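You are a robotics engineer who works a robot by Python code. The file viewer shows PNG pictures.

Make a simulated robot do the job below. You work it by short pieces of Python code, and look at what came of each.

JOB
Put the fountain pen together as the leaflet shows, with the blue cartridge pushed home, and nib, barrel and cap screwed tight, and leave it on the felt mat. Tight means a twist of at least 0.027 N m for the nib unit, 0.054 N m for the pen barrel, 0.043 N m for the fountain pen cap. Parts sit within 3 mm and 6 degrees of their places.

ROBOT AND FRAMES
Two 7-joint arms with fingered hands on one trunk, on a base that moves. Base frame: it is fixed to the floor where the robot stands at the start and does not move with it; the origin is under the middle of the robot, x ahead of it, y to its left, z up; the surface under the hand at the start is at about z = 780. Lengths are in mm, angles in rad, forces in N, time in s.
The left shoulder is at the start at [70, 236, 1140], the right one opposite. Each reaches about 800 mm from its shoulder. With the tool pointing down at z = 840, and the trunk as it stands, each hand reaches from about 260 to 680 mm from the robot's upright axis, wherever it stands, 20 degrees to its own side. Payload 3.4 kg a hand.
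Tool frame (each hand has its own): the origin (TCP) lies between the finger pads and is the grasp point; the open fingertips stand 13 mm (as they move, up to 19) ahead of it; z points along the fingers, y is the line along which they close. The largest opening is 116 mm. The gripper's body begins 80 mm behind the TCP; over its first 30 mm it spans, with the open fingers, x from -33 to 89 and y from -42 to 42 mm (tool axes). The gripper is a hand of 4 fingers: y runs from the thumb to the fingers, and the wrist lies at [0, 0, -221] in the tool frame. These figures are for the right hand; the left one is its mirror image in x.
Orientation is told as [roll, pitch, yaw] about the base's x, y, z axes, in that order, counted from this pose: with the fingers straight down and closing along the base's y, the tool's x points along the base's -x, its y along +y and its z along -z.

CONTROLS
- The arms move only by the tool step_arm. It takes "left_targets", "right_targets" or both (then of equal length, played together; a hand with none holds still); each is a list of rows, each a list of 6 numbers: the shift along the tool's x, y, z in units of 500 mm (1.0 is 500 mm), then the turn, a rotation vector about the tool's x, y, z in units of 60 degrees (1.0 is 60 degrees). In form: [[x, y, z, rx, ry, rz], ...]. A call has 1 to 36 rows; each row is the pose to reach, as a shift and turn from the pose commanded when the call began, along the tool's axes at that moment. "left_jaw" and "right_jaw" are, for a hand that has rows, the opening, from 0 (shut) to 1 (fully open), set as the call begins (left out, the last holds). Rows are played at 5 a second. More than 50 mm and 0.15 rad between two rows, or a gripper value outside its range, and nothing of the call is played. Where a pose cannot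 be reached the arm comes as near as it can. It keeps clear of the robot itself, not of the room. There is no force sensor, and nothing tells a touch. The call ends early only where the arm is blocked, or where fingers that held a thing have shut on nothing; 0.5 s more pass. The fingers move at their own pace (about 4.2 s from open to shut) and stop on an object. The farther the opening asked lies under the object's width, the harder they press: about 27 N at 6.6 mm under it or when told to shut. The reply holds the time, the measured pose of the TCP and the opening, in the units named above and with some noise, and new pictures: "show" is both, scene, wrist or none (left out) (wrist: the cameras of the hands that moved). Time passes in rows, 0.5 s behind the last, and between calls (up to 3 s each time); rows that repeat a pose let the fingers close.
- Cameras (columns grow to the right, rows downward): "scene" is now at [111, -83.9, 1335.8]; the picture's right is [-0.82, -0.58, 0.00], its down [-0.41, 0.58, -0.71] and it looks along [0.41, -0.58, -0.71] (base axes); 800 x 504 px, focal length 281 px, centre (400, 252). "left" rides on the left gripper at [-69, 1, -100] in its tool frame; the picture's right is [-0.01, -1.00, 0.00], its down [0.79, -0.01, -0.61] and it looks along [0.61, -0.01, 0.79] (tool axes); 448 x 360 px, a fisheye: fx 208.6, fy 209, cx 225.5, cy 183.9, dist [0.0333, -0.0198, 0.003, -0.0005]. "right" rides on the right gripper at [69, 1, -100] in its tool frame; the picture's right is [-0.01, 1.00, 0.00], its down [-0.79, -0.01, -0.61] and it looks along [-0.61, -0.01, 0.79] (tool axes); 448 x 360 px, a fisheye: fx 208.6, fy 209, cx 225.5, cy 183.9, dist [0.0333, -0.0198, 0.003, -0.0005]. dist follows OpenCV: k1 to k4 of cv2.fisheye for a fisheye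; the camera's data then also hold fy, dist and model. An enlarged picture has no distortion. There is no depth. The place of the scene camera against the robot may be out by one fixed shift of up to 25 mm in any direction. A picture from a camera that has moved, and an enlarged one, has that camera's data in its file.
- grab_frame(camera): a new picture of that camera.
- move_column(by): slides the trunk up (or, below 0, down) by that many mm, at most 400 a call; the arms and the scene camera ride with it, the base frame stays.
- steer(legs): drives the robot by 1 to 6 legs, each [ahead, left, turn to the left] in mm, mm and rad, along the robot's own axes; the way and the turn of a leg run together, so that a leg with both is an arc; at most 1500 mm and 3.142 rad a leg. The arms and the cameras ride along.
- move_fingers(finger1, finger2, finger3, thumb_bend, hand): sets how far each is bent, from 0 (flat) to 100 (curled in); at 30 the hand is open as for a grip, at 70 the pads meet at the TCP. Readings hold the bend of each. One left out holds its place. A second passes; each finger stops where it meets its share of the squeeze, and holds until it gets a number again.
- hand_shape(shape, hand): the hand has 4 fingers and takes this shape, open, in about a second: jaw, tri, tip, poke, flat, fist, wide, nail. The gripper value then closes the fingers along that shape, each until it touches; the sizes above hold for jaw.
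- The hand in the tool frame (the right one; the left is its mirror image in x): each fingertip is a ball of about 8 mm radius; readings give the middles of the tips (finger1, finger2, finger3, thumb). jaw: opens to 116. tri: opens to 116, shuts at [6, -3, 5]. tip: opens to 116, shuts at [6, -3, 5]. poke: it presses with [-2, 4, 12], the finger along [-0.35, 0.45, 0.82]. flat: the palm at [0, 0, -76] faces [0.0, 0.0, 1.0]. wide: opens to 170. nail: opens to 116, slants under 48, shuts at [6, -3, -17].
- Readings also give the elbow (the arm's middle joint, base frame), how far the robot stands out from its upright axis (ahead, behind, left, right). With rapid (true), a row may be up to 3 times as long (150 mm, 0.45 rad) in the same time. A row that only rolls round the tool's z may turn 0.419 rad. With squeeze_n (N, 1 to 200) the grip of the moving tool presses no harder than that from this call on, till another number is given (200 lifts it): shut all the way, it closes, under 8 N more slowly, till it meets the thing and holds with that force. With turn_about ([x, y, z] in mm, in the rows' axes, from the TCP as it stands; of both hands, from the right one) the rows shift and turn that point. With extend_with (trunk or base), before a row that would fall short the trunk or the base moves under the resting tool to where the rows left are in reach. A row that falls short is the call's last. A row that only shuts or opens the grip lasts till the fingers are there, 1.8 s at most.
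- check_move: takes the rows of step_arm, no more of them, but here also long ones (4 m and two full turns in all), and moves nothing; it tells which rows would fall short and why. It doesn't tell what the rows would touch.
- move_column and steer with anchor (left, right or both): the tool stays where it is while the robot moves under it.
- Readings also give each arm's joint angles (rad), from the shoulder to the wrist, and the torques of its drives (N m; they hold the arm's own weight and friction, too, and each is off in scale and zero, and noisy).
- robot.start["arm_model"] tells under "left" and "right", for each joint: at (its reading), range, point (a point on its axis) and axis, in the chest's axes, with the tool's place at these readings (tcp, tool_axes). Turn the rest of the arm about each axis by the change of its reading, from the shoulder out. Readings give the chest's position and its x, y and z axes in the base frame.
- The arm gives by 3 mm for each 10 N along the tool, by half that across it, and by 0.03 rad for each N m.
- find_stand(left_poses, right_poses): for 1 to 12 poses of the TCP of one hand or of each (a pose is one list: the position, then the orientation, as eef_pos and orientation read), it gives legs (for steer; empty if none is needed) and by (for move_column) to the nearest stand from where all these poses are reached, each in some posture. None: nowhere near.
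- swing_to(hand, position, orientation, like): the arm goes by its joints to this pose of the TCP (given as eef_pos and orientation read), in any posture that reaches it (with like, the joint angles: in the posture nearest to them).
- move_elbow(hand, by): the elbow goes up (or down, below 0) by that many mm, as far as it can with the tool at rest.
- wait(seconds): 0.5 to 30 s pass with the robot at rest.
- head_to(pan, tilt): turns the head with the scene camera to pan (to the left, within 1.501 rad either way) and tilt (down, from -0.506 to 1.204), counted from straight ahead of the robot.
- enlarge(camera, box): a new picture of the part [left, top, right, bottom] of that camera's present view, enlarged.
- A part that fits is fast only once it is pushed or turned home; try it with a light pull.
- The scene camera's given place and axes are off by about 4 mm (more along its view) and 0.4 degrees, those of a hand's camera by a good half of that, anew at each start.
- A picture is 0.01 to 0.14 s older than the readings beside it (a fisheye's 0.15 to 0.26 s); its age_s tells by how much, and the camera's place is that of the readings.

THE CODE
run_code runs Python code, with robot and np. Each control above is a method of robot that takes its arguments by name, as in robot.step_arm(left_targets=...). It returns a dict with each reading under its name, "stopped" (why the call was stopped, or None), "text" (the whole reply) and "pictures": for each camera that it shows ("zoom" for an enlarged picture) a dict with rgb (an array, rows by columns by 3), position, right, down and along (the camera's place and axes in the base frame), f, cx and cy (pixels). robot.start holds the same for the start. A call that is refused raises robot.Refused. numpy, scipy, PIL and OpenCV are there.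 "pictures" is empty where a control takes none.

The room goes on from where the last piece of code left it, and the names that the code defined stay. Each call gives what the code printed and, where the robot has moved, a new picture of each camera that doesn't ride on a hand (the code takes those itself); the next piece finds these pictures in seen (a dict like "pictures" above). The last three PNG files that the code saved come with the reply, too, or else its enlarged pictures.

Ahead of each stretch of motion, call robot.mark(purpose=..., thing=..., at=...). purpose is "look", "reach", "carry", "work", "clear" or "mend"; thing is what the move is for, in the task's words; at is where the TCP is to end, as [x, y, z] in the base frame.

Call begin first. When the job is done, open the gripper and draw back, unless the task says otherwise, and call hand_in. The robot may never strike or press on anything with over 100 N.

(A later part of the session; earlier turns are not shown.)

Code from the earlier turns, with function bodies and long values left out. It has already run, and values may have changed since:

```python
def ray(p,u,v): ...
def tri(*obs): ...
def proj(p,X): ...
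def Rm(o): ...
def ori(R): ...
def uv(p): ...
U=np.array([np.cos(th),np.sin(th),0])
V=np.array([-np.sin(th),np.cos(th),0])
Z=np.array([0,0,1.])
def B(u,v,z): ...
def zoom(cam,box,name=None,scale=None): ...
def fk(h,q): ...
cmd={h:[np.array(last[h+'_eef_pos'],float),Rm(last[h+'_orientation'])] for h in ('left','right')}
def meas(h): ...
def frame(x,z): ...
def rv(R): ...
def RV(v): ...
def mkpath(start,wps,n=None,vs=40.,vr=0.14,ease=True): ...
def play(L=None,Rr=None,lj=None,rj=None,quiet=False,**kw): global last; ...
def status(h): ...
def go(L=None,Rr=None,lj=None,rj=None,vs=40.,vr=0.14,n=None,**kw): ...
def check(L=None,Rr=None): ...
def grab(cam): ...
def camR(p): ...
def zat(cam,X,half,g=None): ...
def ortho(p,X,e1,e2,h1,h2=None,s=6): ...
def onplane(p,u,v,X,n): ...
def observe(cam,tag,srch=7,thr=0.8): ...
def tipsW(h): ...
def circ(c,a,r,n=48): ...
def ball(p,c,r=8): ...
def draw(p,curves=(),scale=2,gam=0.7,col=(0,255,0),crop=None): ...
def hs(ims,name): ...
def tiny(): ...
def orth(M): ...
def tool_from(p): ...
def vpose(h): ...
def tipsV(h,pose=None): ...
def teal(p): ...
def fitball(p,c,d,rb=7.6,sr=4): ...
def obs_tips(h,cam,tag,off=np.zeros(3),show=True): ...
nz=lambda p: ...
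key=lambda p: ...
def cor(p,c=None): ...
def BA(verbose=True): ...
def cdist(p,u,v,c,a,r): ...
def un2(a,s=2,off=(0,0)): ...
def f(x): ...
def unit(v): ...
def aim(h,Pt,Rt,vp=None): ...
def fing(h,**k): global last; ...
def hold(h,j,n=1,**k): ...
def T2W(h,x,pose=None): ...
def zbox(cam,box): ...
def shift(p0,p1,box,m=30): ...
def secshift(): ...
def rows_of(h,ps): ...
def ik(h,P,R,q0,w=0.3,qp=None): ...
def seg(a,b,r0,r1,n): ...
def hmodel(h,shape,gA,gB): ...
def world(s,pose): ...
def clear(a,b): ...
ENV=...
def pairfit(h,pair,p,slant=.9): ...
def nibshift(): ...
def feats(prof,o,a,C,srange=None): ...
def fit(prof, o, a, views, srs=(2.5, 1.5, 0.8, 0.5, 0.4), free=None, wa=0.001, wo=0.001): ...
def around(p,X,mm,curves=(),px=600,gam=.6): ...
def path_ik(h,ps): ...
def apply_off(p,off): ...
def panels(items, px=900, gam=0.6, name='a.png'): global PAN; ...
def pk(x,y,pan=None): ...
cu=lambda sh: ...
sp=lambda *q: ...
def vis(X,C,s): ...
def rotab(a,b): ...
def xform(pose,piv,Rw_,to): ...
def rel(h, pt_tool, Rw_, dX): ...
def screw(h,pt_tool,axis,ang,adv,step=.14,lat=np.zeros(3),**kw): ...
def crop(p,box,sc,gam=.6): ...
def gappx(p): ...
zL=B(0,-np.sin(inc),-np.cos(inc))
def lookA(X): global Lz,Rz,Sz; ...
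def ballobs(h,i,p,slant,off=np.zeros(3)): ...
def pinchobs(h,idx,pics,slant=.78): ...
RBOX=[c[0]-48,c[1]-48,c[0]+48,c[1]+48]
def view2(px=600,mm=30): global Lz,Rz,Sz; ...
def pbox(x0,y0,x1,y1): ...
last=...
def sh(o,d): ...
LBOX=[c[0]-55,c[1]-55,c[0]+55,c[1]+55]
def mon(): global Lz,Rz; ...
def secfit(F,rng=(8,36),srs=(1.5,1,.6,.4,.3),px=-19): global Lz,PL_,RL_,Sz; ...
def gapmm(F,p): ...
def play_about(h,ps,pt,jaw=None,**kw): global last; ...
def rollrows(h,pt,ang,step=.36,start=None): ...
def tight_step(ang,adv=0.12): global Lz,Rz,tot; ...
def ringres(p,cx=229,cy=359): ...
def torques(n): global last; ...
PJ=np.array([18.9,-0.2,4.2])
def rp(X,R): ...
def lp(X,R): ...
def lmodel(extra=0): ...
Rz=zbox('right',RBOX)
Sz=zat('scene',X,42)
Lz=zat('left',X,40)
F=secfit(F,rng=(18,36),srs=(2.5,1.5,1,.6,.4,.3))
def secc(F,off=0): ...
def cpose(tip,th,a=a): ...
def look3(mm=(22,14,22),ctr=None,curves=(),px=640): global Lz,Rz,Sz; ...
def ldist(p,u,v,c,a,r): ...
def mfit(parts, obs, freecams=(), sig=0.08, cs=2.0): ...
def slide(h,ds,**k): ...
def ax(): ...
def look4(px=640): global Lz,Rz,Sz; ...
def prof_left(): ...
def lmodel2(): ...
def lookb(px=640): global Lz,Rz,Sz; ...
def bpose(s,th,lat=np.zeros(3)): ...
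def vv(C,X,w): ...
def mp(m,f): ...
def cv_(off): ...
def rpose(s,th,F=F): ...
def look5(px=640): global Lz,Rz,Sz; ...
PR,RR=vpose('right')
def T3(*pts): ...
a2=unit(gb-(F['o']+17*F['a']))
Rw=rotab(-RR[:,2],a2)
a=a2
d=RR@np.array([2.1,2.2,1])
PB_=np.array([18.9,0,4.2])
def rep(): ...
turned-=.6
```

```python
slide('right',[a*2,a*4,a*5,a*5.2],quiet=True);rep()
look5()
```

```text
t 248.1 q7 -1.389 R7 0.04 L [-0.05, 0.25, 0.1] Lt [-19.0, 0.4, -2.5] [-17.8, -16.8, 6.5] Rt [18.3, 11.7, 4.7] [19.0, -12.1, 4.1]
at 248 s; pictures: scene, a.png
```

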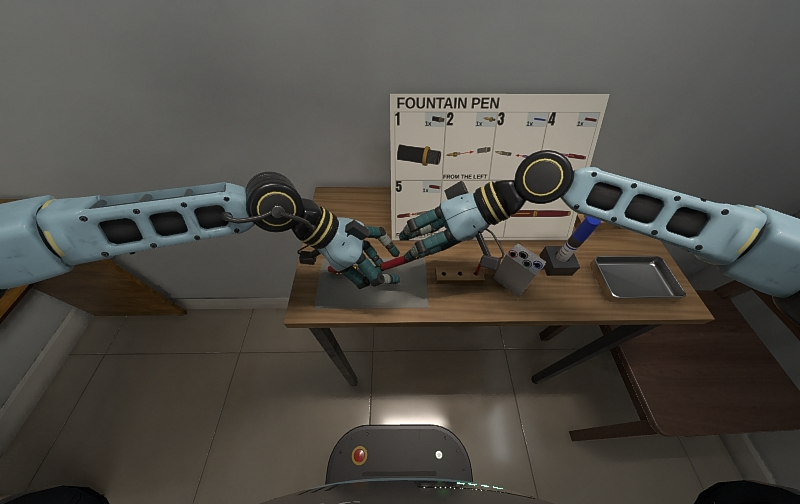

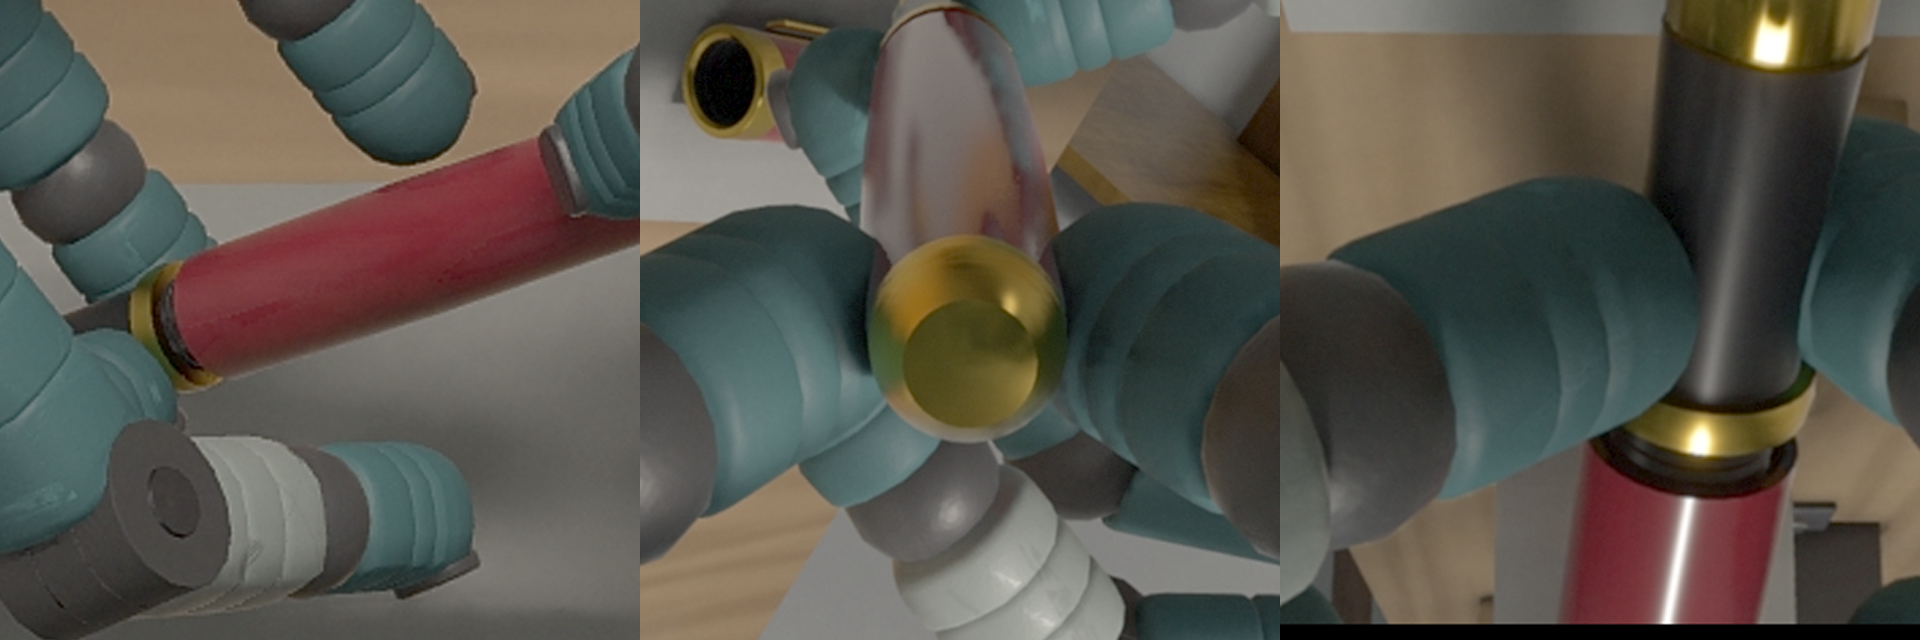

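```python
qL=np.array(last['left_joint angles']);qR=np.array(last['right_joint angles'])
print([j['range'] for j in robot.start['arm_model']['left']['joints']] if 'joints' in robot.start['arm_model']['left'] else robot.start['arm_model']['left'])
PJL=np.array([-18.9,-.2,4.2])
for W in (B(570,-345,960),B(550,-345,960),B(530,-345,960)):
    print(uv(W))
    for nm,x in (('cam near',U),('cam low',Z),('cam far',-U)):
        R_=frame(x,-V);print(' L',nm,ik('left',W-R_@PJL,R_,qL))
    for th in (0,np.pi/2):
        R_=frame(-Z,V)@RV([0,0,th]);print(' R',th,ik('right',W-84*V-R_@PJ,R_,qR))
print(uv(ENV['box'][:,:3].mean(0)),ENV['box'][:,2].max(),last['right_elbow'] if 'right_elbow' in last else last.keys());tiny()
```

```text
{'at': [2.08427, -0.11956, -1.38178, 0.75992, -1.28194, 2.00992, -0.57701], 'range': [[-1.15192, 2.96706], [-0.40143, 2.56563], [-2.56563, 2.56563], [0.03491, 2.51327], [-2.86234, 2.86234], [-2.00713, 2.00713], [-3.00197, 3.00197]], 'point': [[67.3, 171.4, -0.1], [67.3, 238.3, -0.2], [138.1, 228.6, 40.0], [297.9, 178.0, 136.9], [366.8, 122.3, 186.0], [468.4, -34.0, 274.6], [468.6, -34.1, 219.6]], 'axis': [[0.0, -1.0, 0.0019], [-0.4932, 0.0017, 0.8699], [-0.8637, 0.1183, -0.4899], [0.465, -0.1882, -0.8651], [-0.4921, 0.7573, -0.4292], [0.8379, 0.5458, 0.0024], [-0.0045, 0.0025, 1.0]], 'slides': [False, False, False, False, False, False, False], 'tcp': [469.4, -34.5, 53.2], 'tool_axes': [[-1.0, -0.0003, -0.0045], [-0.0003, 1.0, -0.0025], [0.0045, -0.0025, -1.0]]}
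[ 570. -345.  960.]
 L cam near (array([ 0.922,  1.008, -1.328,  1.772, -0.176,  0.824,  1.248]), np.float64(0.00047208655122978174))
 L cam low (array([ 0.604,  0.999, -0.925,  1.893, -0.459,  0.826, -0.08 ]), np.float64(0.0012107064708932022))
 L cam far (array([ 1.595,  1.033, -2.188,  1.93 , -2.717, -0.802,  0.743]), np.float64(0.001025660999827236))
 R 0 (array([ 0.346,  0.821, -0.571,  1.884,  2.367, -0.96 , -3.002]), np.float64(0.0013392675713771085))
 R 1.5707963267948966 (array([ 0.681,  0.945, -1.021,  1.763,  2.731, -0.872, -1.726]), np.float64(0.0006089206524715085))
[ 550. -345.  960.]
 L cam near (array([ 0.913,  1.061, -1.352,  1.858, -0.151,  0.786,  1.211]), np.float64(0.0005136805520380652))
 L cam low (array([ 0.577,  1.06 , -0.94 ,  1.974, -0.421,  0.784, -0.121]), np.float64(0.0013546215033319955))
 L cam far (array([ 1.589,  1.085, -2.196,  2.008, -2.737, -0.767,  0.723]), np.float64(0.0010241969205662554))
 R 0 (array([ 0.268,  0.855, -0.533,  1.966,  2.361, -0.933, -3.002]), np.float64(0.001444205265762334))
 R 1.5707963267948966 (array([ 0.65 ,  1.001, -1.03 ,  1.849,  2.757, -0.832, -1.756]), np.float64(0.0006859532564061271))
[ 530. -345.  960.]
 L cam near (array([ 0.906,  1.113, -1.379,  1.939, -0.124,  0.752,  1.169]), np.float64(0.0005702466997776623))
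 L cam low (array([ 0.564,  1.123, -0.972,  2.053, -0.369,  0.742, -0.179]), np.float64(0.0015254337780059375))
 L cam far (array([ 0.006,  0.787, -0.351,  2.082, -0.929,  0.975, -1.402]), np.float64(0.0020616999047273245))
 R 0 (array([ 0.182,  0.883, -0.486,  2.044,  2.351, -0.91 , -3.002]), np.float64(0.001575841258599055))
 R 1.5707963267948966 (array([ 0.622,  1.057, -1.043,  1.931,  2.788, -0.793, -1.795]), np.float64(0.0007839751258249861))
[ 592.2 -624.8  826. ] 862.0 [54.5, -911.6, 1077.7]
at 248 s; pictures: t.png
```

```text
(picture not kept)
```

```python
sl=np.radians(15);a3=B(0,-np.cos(sl),np.sin(sl));dn=B(0,-np.sin(sl),-np.cos(sl));W=B(570,-345,925)
PR,RR=vpose('right');PL,RL=vpose('left')
RRw=frame(dn,-a3)@RV([0,0,np.pi/2]);RLw=frame(U,a3)
Rend=(W+83*a3-RRw@PJ,RRw);Lend=(W-12*a3-RLw@PJL,RLw)
print(ik('right',*Rend,qR),ik('left',*Lend,qL), 'th now',np.arctan2((frame(zL,-a).T@RR)[1,0],(frame(zL,-a).T@RR)[0,0]))
def interp(Pa,Ra,Pb,Rb,pt,kp,kr,bump=np.zeros(3)):
    R_=Ra@RV(rv(Ra.T@Rb)*kr);return ((Pa+Ra@pt)*(1-kp)+(Pb+Rb@pt)*kp+bump-R_@pt,R_)
sm=lambda x:(lambda t:t*t*(3-2*t))(np.clip(x,0,1))
n=18;ks=np.arange(1,n+1)/n;ez=np.cumsum(np.r_[.3,.7,np.ones(n-4),.7,.3]);ez/=ez[-1]
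RE=aim('right',*Rend,vp=(PR,RR));LE=aim('left',*Lend,vp=(PL,RL))
pr=[interp(cmd['right'][0]-2.5*a,cmd['right'][1],*RE,PJ,sm((k-.15)/.6),sm((k-.15)/.6),-V*14*np.sin(np.pi*np.clip((k-.05)/.8,0,1))) for k in ks]
pl=[interp(*cmd['left'],*LE,PJL,sm(k/.6),e,V*52*np.sin(np.pi*e**.85)+Z*12*np.sin(np.pi*np.clip(k/.4,0,1))) for k,e in zip(ks,ez)]
penm=np.array(seg(PJ+[0,0,-10],PJ+[0,0,100],7.5,7.5,20)+seg(PJ+[0,0,104],PJ+[0,0,124],5,3,5));hl=hmodel('left','jaw',40,40);hr=hmodel('right','jaw',10,0)
print([(clear(world(hl,l),world(penm,r))[0],clear(world(hl,l),world(hr,r))[0],round((world(hl,l)[:,2]-hl[:,3]).min())) for l,r in zip(pl,pr)])
check(pl,pr);tiny()
```

```text
(array([ 0.929,  1.01 , -1.22 ,  1.851,  2.504, -0.774, -1.454]), np.float64(0.00038139424852865383)) (array([ 0.662,  0.842, -1.196,  1.506, -0.035,  1.091,  0.984]), np.float64(0.000593451357004792)) th now 1.0238036631519727
[(12.0, 27.7, 852), (19.9, 34.9, 859), (31.4, 46.9, 866), (41.4, 61.8, 871), (48.8, 77.4, 876), (50.9, 92.1, 879), (48.4, 104.2, 878), (45.9, 113.5, 878), (41.4, 120.3, 877), (34.9, 123.9, 874), (27.3, 123.8, 869), (20.5, 120.9, 864), (14.4, 115.6, 859), (9.3, 108.0, 854), (9.2, 99.6, 838), (9.6, 92.8, 822), (9.0, 88.4, 812), (9.3, 85.8, 808)]
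every row is in reach
left fingertips at the last pose, as now bent (base frame): [[400.0, -520.0, 920.0], [434.0, -536.0, 946.0], [429.0, -549.0, 893.0], [395.0, -534.0, 905.0]]
right fingertips at the last pose, as now bent (base frame): [[360.0, -612.0, 958.0], [394.0, -629.0, 953.0], [393.0, -632.0, 943.0], [358.0, -619.0, 935.0]]
at 248 s; pictures: scene, t.png
```

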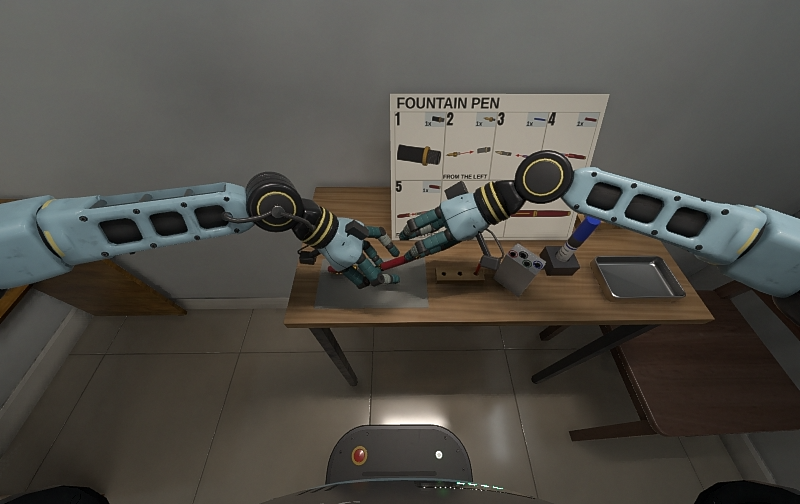

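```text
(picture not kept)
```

```python
robot.mark(purpose='mend',thing='pen grip section',at=list(map(float,cmd['left'][0])))
slide('right',[-a*2,-a*3],quiet=True,squeeze_n=20);rep()
yl=cmd['left'][1][:,1]
slide('left',[-yl*1,-yl*3,-yl*4],lj=42,quiet=True);rep()
look5()
```

```text
t 248.9 q7 -1.388 R7 0.13 L [0.32, -0.35, 0.06] Lt [-19.0, 0.4, -2.5] [-18.8, -16.5, 6.0] Rt [18.8, 10.8, 4.3] [19.5, -10.9, 4.0]
t 250.5 q7 -1.388 R7 0.09 L [0.57, -0.36, 0.03] Lt [-19.2, 29.0, 3.5] [-18.1, -28.7, 5.1] Rt [18.8, 10.8, 4.3] [19.5, -10.9, 4.0]
at 250 s; pictures: scene, a.png
```

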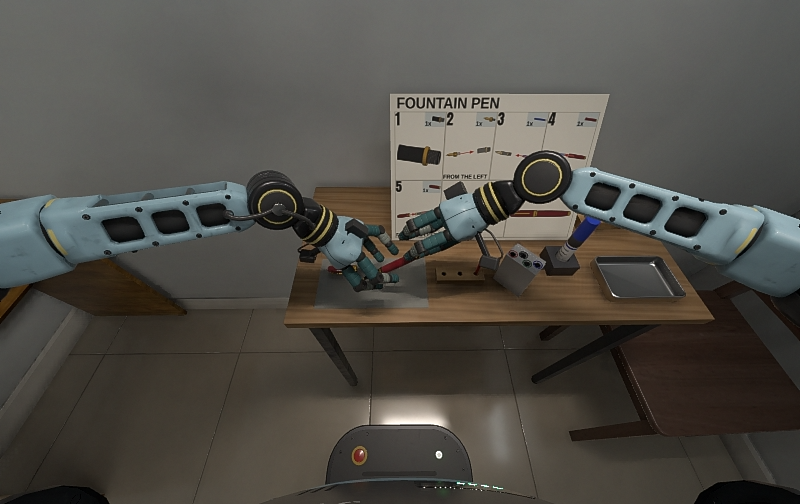

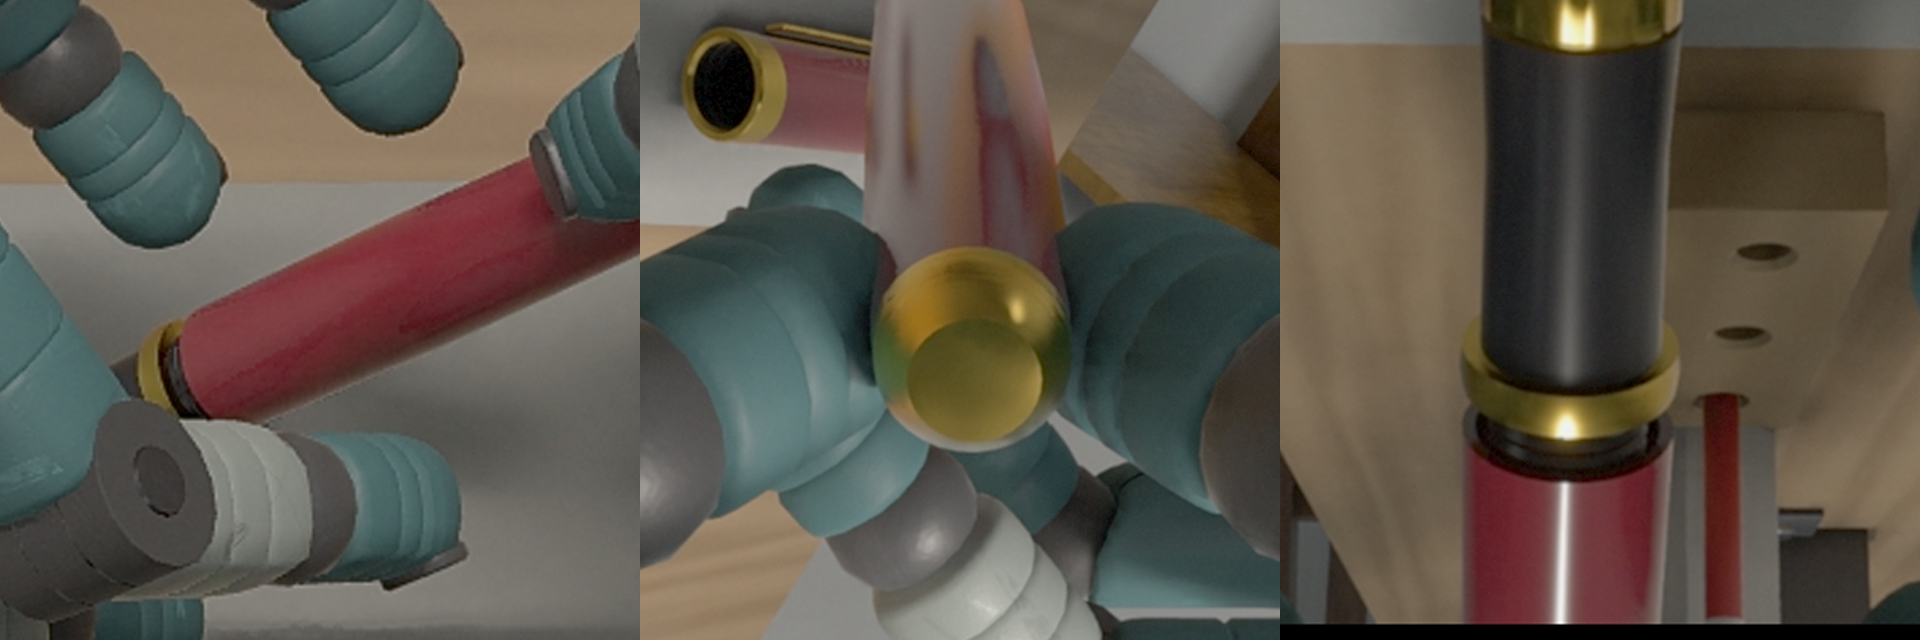

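```python
W=B(570,-345,938);PR,RR=vpose('right');PL,RL=vpose('left')
Rend=(W+83*a3-RRw@PJ,RRw);Lend=(W-10*a3-RLw@PJL,RLw)
RE=aim('right',*Rend,vp=(PR,RR));LE=aim('left',*Lend,vp=(PL,RL))
pr=[interp(*cmd['right'],*RE,PJ,sm((k-.1)/.65),sm((k-.1)/.65),-V*12*np.sin(np.pi*np.clip((k-.05)/.8,0,1))) for k in ks]
pl=[interp(*cmd['left'],*LE,PJL,sm(k/.65),e,V*45*np.sin(np.pi*e**.95)+Z*6*np.sin(np.pi*np.clip(k/.4,0,1))) for k,e in zip(ks,ez)]
cl=[clear(world(hl,l),world(penm,r))[0] for l,r in zip(pl,pr)];print(cl);assert min(cl)>6
robot.mark(purpose='mend',thing='pen grip section',at=list(map(float,LE[0])))
play(pl,pr)
def look6(px=640,c=None):
    global Sz,Rz,Lz
    c=W+15*a3 if c is None else c;Sz=zat('scene',c,42);Rz=zbox('right',RBOX);Lz=zbox('left',LBOX)
    panels([(Lz,T2W('left',PJL),25),(Sz,c,36),(Rz,T2W('right',PJ),25)],px=px)
look6()
```

```text
[7.3, 13.4, 23.8, 30.1, 34.8, 37.0, 34.8, 32.3, 28.4, 23.2, 17.2, 11.7, 8.0, 6.5, 7.8, 7.1, 8.1, 8.7]
left t 254.4 pos [ 587.555 -329.398  935.4  ] err [-1.77   1.219  0.005] [ 0.     0.004 -0.001] gap 42.5 bend [56.0, 56.0, 55.0, 55.0] 
  tips [[-19.2, 29.0, 3.5], [19.4, 29.3, 5.2], [19.1, -29.5, 4.7], [-18.1, -28.7, 5.1]] 
  q [0.833, 0.909, -1.414, 1.571, 0.138, 1.063, 0.88] tau [10.23, 3.14, 6.06, 1.06, 0.95, 0.5, 0.11]
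right t 254.4 pos [ 590.045 -429.532  961.5  ] err [0.725 1.641 0.987] [ 0.    -0.005  0.003] gap 5.2 bend [68.0, 71.0, 72.0, 67.0] 
  tips [[18.8, 10.8, 4.3], [-19.4, 5.8, 2.8], [-18.6, -3.8, 3.6], [19.5, -10.9, 4.0]] 
  q [0.986, 1.031, -1.251, 1.883, 2.52, -0.757, -1.433] tau [13.4, 1.46, 8.74, 1.32, 0.58, 0.03, 0.06]
at 254 s; pictures: scene, a.png
```

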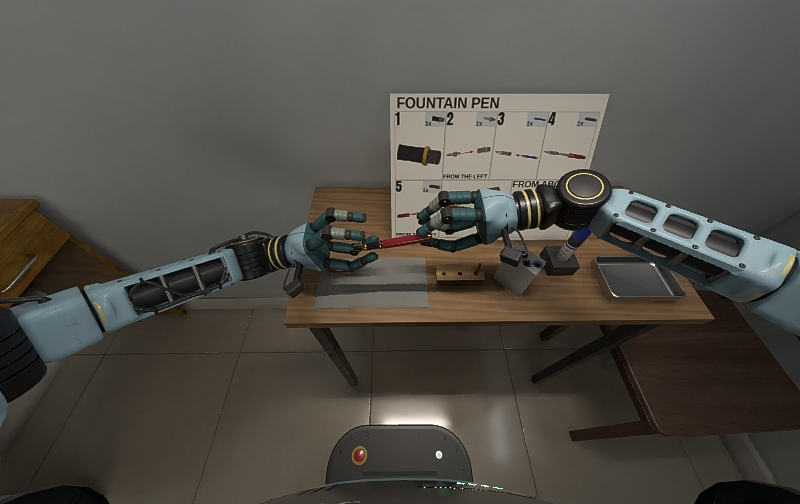

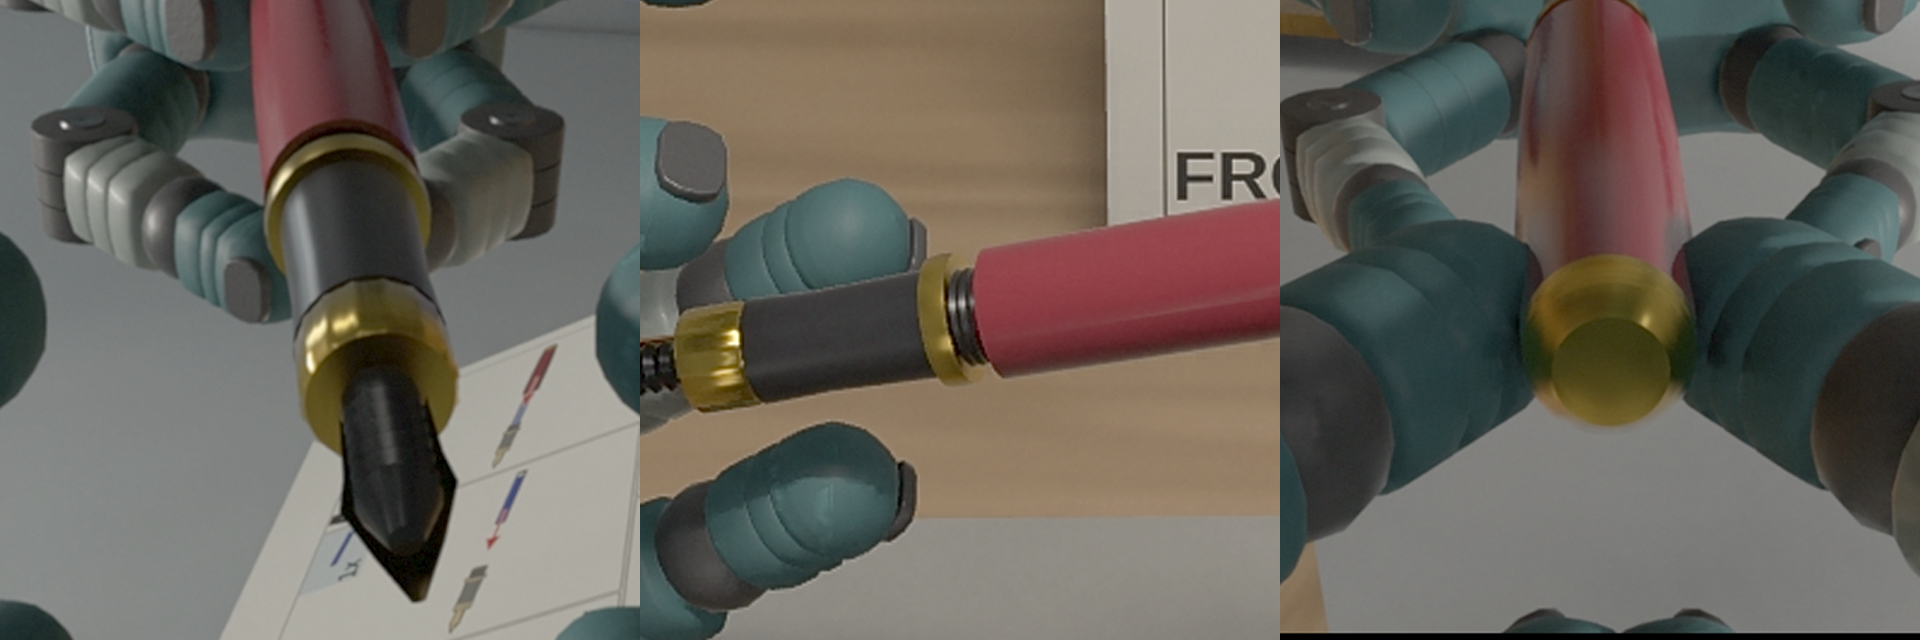

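```python
PL,RL=vpose('left');PR,RR=vpose('right');c=PL+RL@PJL
Se=zat('scene',c+10*a3,42);Le=zat('left',c,75);Re=zat('right',c,45)
panels([(Le,c,40),(Se,c+5*a3,32),(Re,c,40)],px=640);
```

```text
at 254 s; pictures: a.png
```

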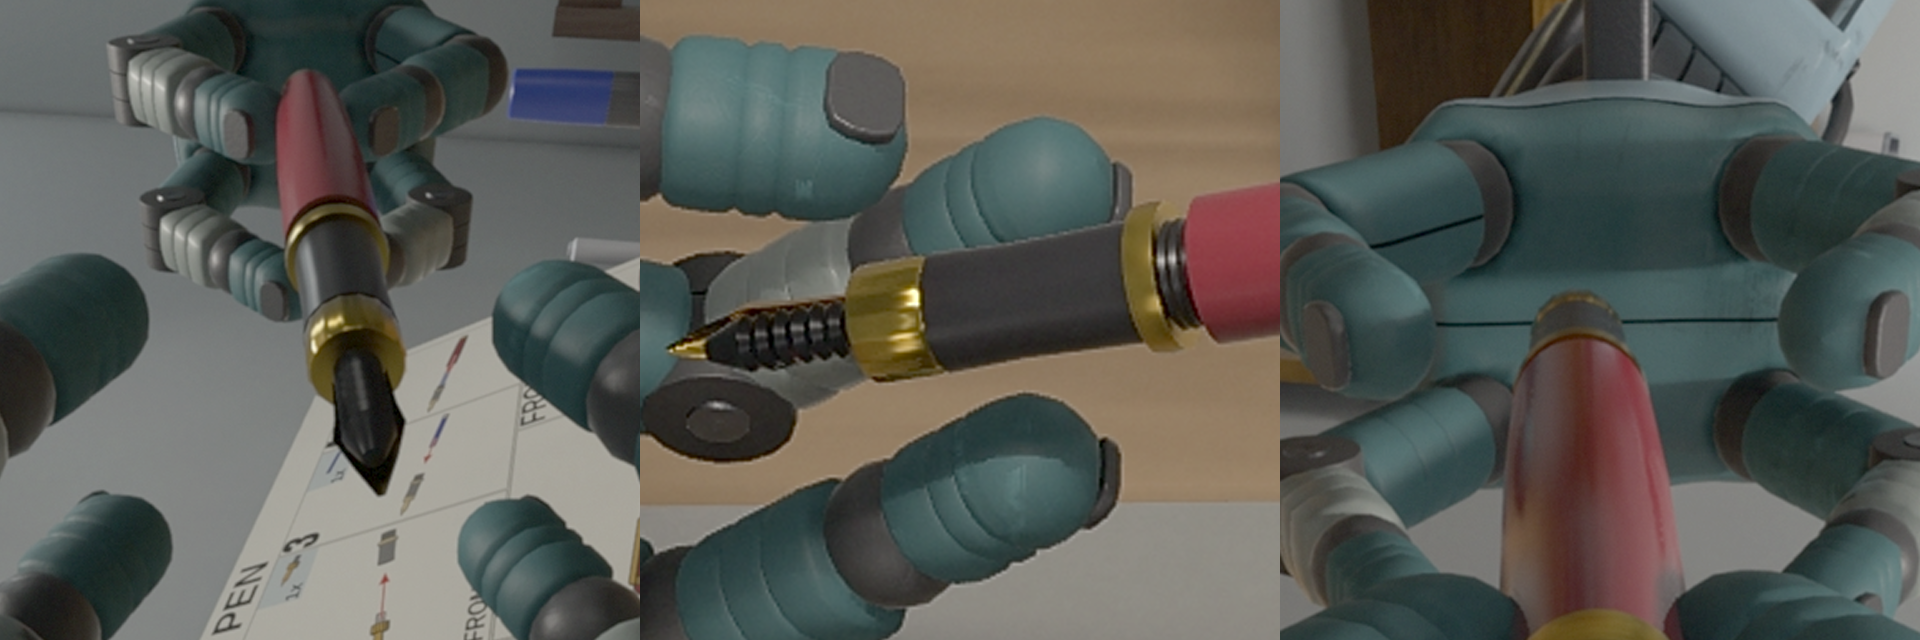

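```python
f1_=T3((84,317),(823,135),(1843,326));th_=T3((556,321),(1027,468),(1374,334))
rg=T3((338,261),(1146,279),(1576,391));se=T3((350,339),(941,314),(1578,343));tp=T3((381,495),(668,350))
mid=(th_+f1_)/2;rp=PR+RR@PB_;a2=unit(rp-se);print(uv(a2),uv(unit(rg-tp)),np.linalg.norm(rg-se),np.linalg.norm(rp-se))
X=(rg*12+se*10.3)/22.3;print('mid in tool',RL.T@(mid-PL),'target off',RL.T@(X-mid),'dir',RL.T@a2,'in right',RR.T@a2, RR.T@(X-PR));tiny()
```

```text
[ 569.966 -327.546  964.226] [0.2, 0.21, 0.29]
[ 570.5   -342.603  907.1  ] [1.18, 0.66, 0.81]
[ 571.732 -356.928  938.273] [0.46, 0.66, 0.38]
[ 572.366 -335.565  931.86 ] [0.74, 0.62, 0.82]
[ 575.346 -307.032  921.803] [0.73, 0.73]
[-0.003 -0.956  0.294] [-0.069 -0.947  0.313] 22.314229420868593 95.12042216805222
mid in tool [-17.981   0.381   6.087] target off [ 1.706 -3.421 11.506] dir [-0.011  0.039  0.999] in right [-0.002  0.037 -0.999] [19.414 -3.185 87.255]
at 254 s; pictures: t.png
```

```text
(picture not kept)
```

```python
d=RL@np.array([1.7,-1.5,11.5])
slide('left',[d*k for k in (.35,.7,.92,1,1)],lj=22)
look6()
```

```text
left t 255.8 pos [ 590.531 -341.059  935.6  ] err [-0.581  1.044 -1.298] [ 0.     0.005 -0.   ] gap 23.0 bend [63.0, 63.0, 63.0, 62.0] 
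  tips [[-19.0, 18.3, 4.4], [18.7, 18.7, 4.9], [19.4, -19.3, 5.5], [-18.5, -18.8, 5.8]] 
  q [0.836, 0.883, -1.412, 1.571, 0.136, 1.037, 0.881] tau [11.07, 2.75, 5.81, 1.35, 0.86, 0.46, 0.1]
at 256 s; pictures: scene, a.png
```

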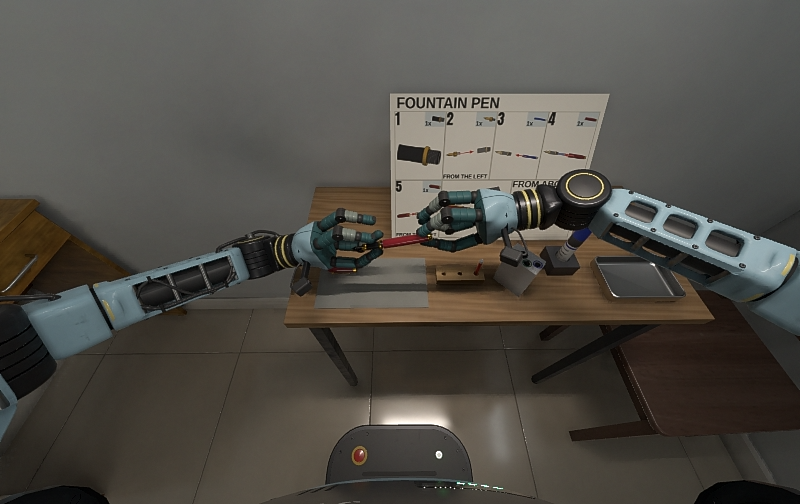

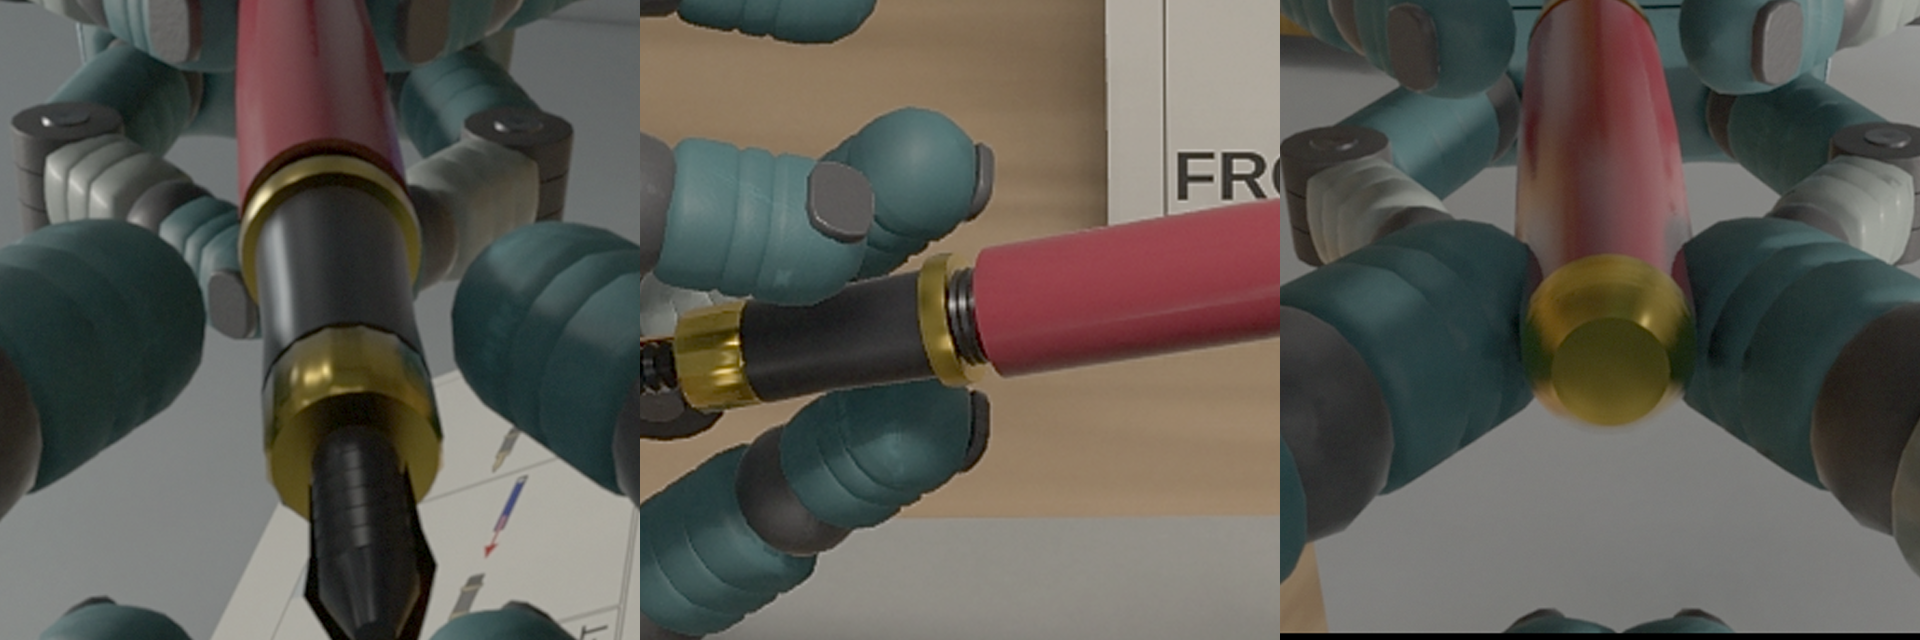

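```python
hold('left',0,squeeze_n=200);look6();La=Lz;Sa=Sz
robot.mark(purpose='work',thing='pen barrel',at=list(map(float,cmd['right'][0])))
a=-cmd['right'][1][:,2].copy();print(uv(a))
screw('right',PB_,-a,1.5,.4);rep();turned+=1.5
panels([(La,T2W('left',PJL),25),(Sa,W+15*a3,36)],px=640,name='b.png');look6()
```

```text
left t 257.3 pos [ 590.463 -341.414  935.8  ] err [-0.648  0.69  -1.098] [0.    0.004 0.002] gap 5.2 bend [68.0, 72.0, 72.0, 68.0] 
  tips [[-18.7, 12.1, 3.8], [19.4, 4.7, 4.0], [18.1, -4.7, 3.4], [-18.3, -9.1, 4.1]] 
  q [0.836, 0.883, -1.412, 1.571, 0.136, 1.035, 0.88] tau [10.55, 3.51, 5.78, 0.95, 0.96, 0.63, 0.1]
[ 0.002 -0.966  0.26 ]
t 260.1 q7 -0.023 R7 0.08 L [0.87, 0.41, 0.1] Lt [-18.7, 12.1, 3.8] [-18.3, -9.1, 4.1] Rt [18.5, 11.2, 4.3] [19.5, -10.9, 4.0]
at 260 s; pictures: scene, b.png, a.png
```

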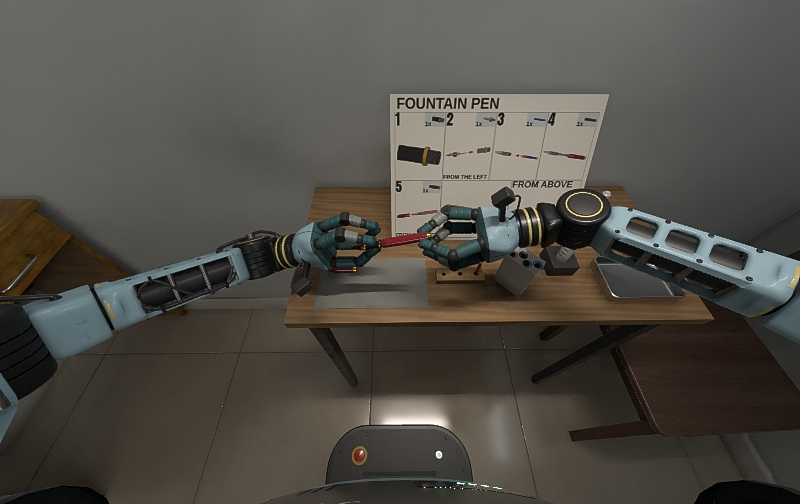

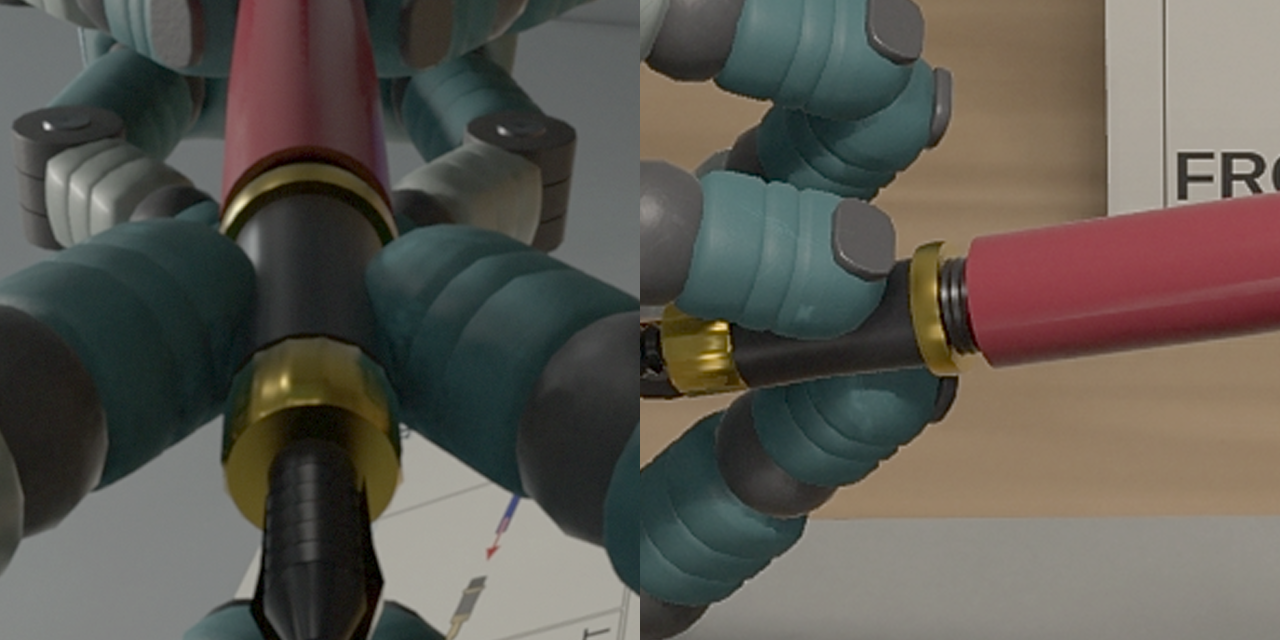

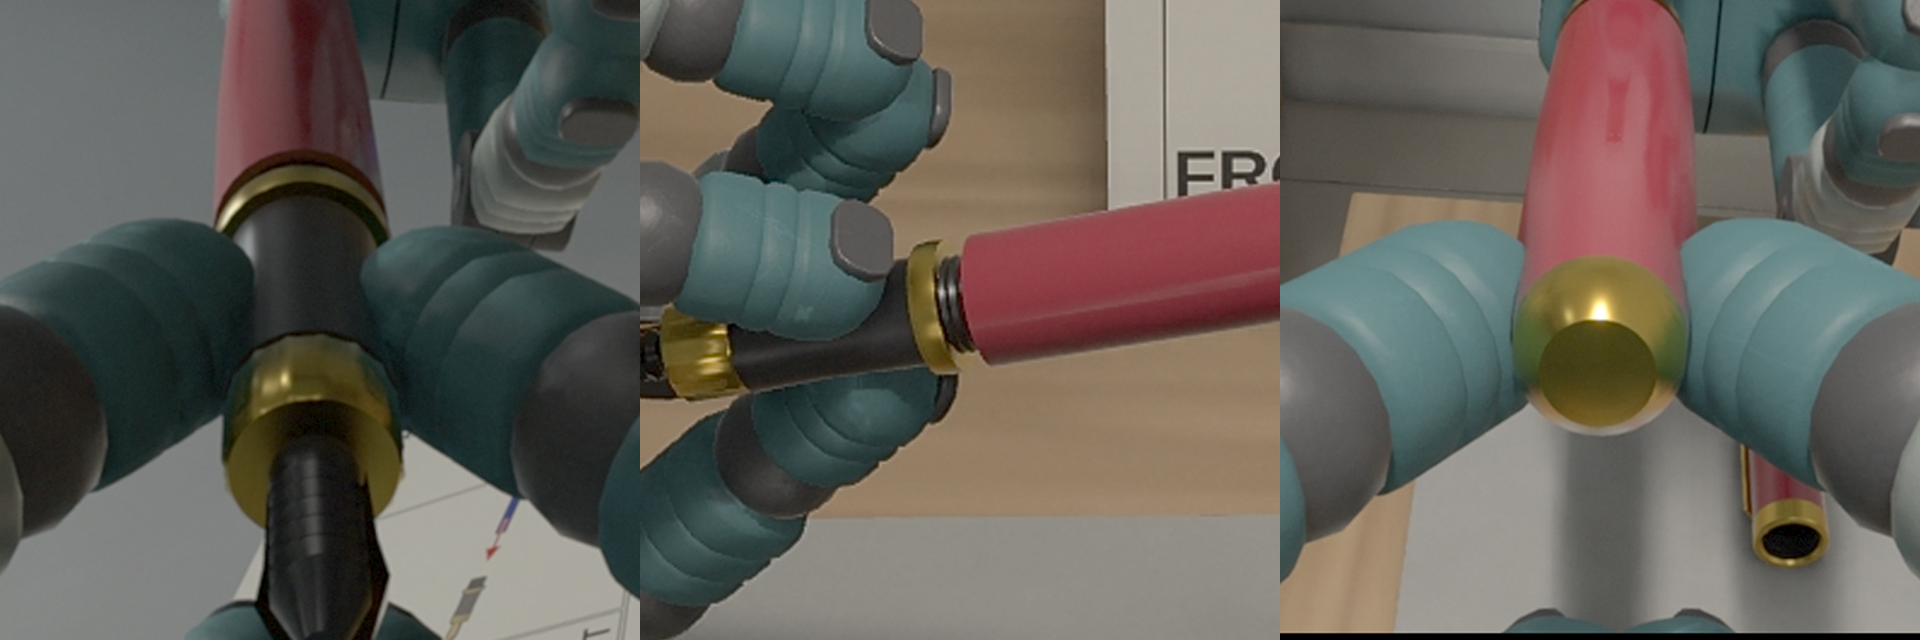

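```python
screw('right',PB_,-a,2.75,.65);rep();turned+=2.75;look6()
```

```text
t 264.8 q7 2.766 R7 0.03 L [1.02, 0.61, 0.12] Lt [-18.7, 12.1, 3.8] [-17.8, -10.1, 4.1] Rt [18.5, 11.2, 4.3] [19.5, -10.9, 4.0]
at 265 s; pictures: scene, a.png
```

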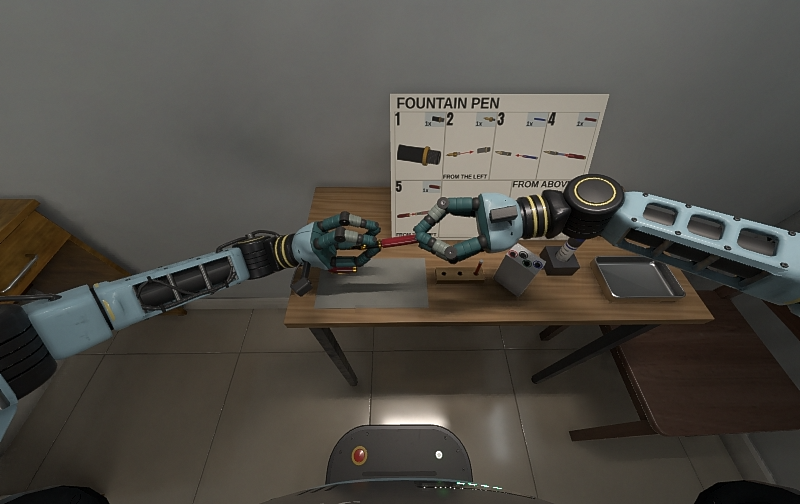

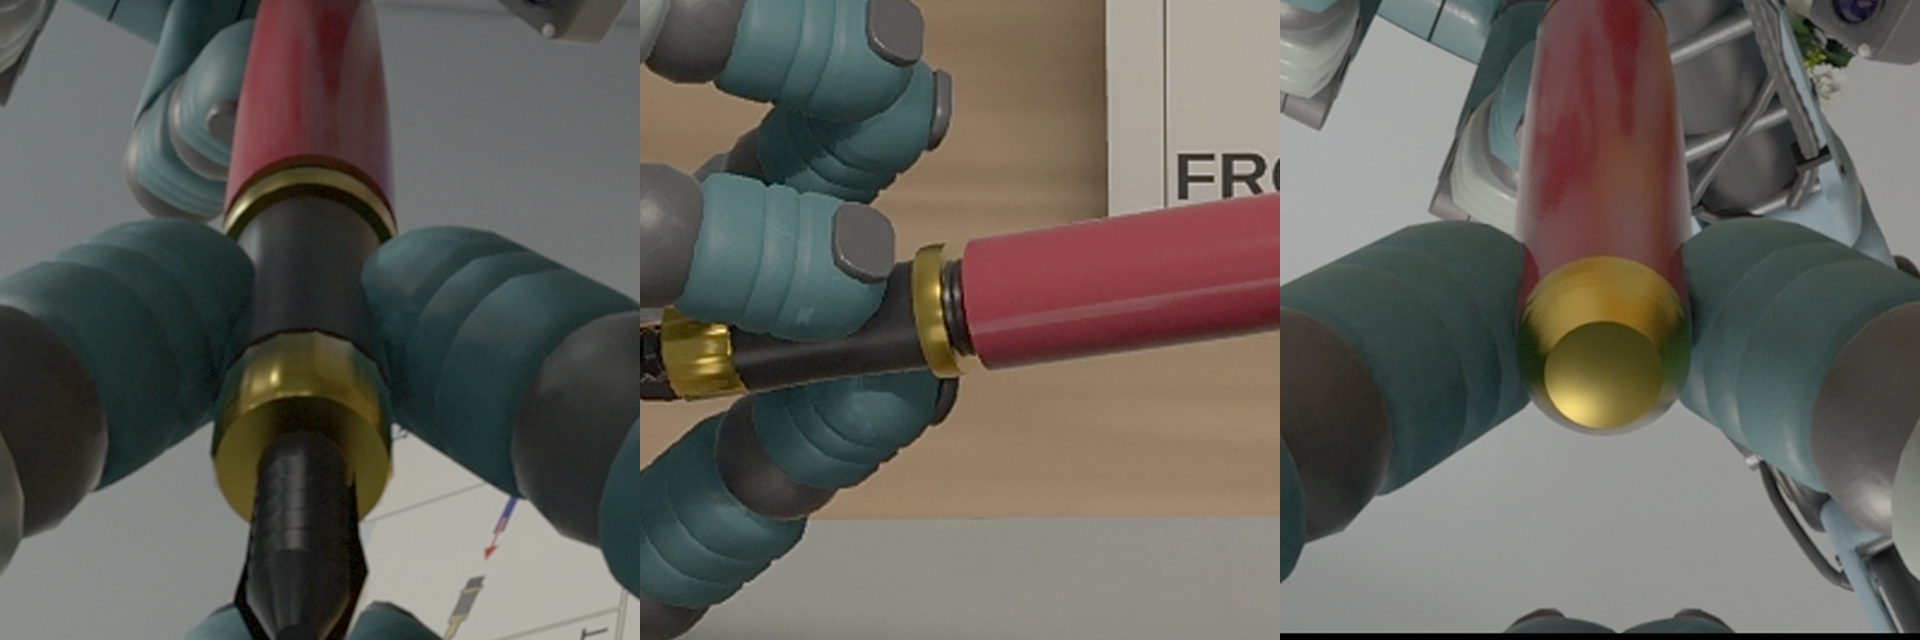

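```python
hold('right',28,quiet=True)
screw('right',PB_,-a,-5.55,0,step=.146);rep();look6()
```

```text
t 275.0 q7 -2.347 R7 -0.02 L [0.94, 0.61, 0.08] Lt [-18.9, 11.4, 3.7] [-17.8, -10.1, 4.1] Rt [18.7, 22.1, 5.1] [18.7, -22.1, 4.1]
at 275 s; pictures: scene, a.png
```

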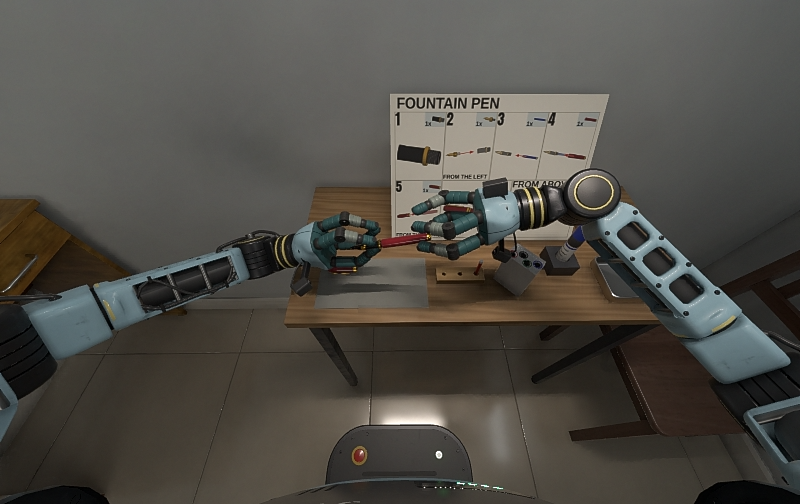

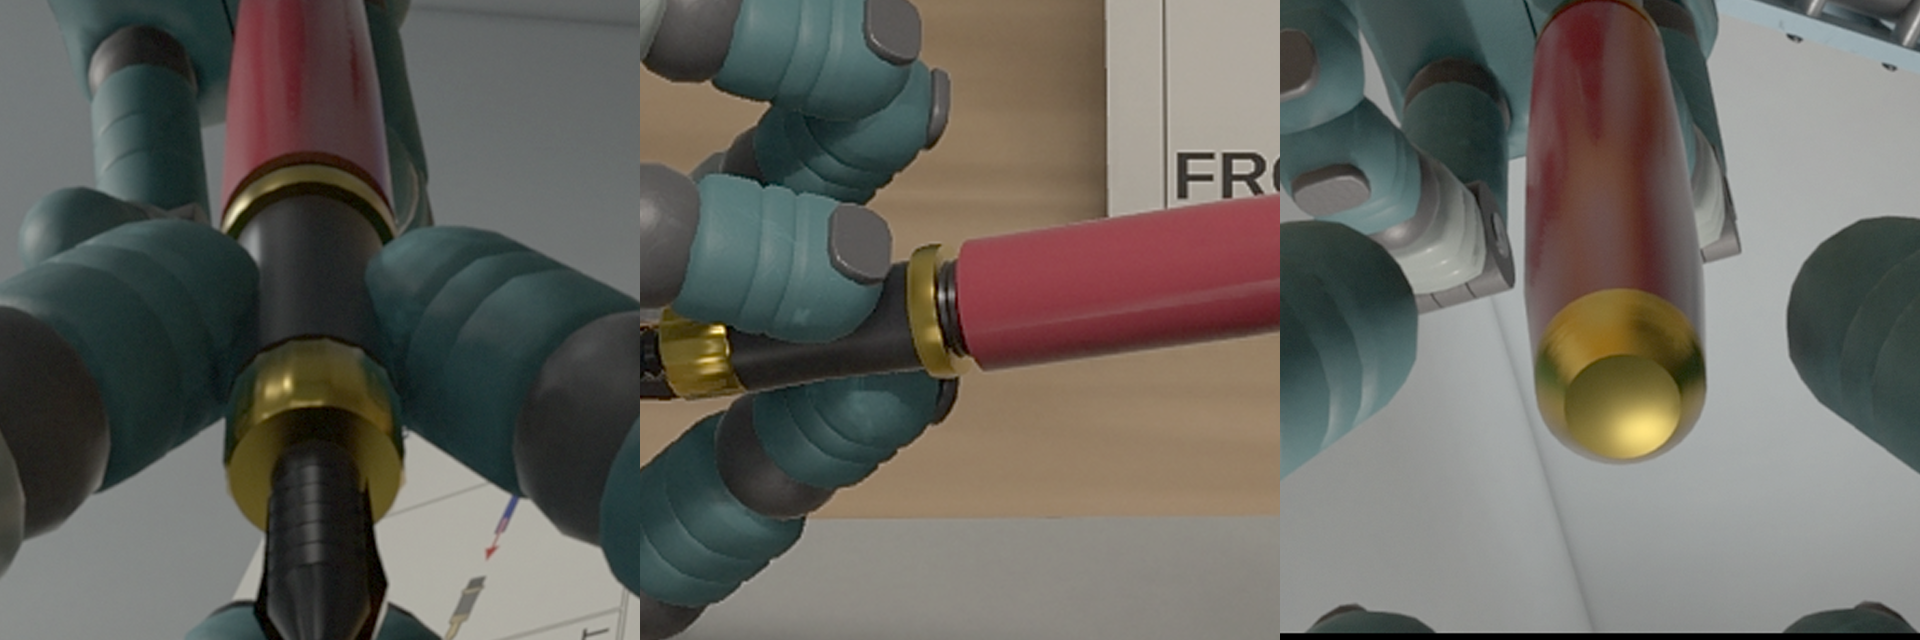

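```python
d=cmd['right'][1]@np.array([-2.1,1.3,.5])
slide('right',[d*.7,d,d],rj=20,quiet=True)
def look7(px=640):
    global Sz,Rz,Lz
    c=T2W('right',PJ);Sz=zat('scene',c,42);Rz=zbox('right',RBOX);Lz=zat('left',c,37)
    panels([(Lz,c,30),(Sz,c,30),(Rz,c,25)],px=px)
look7()
```

```text
at 276 s; pictures: scene, a.png
```

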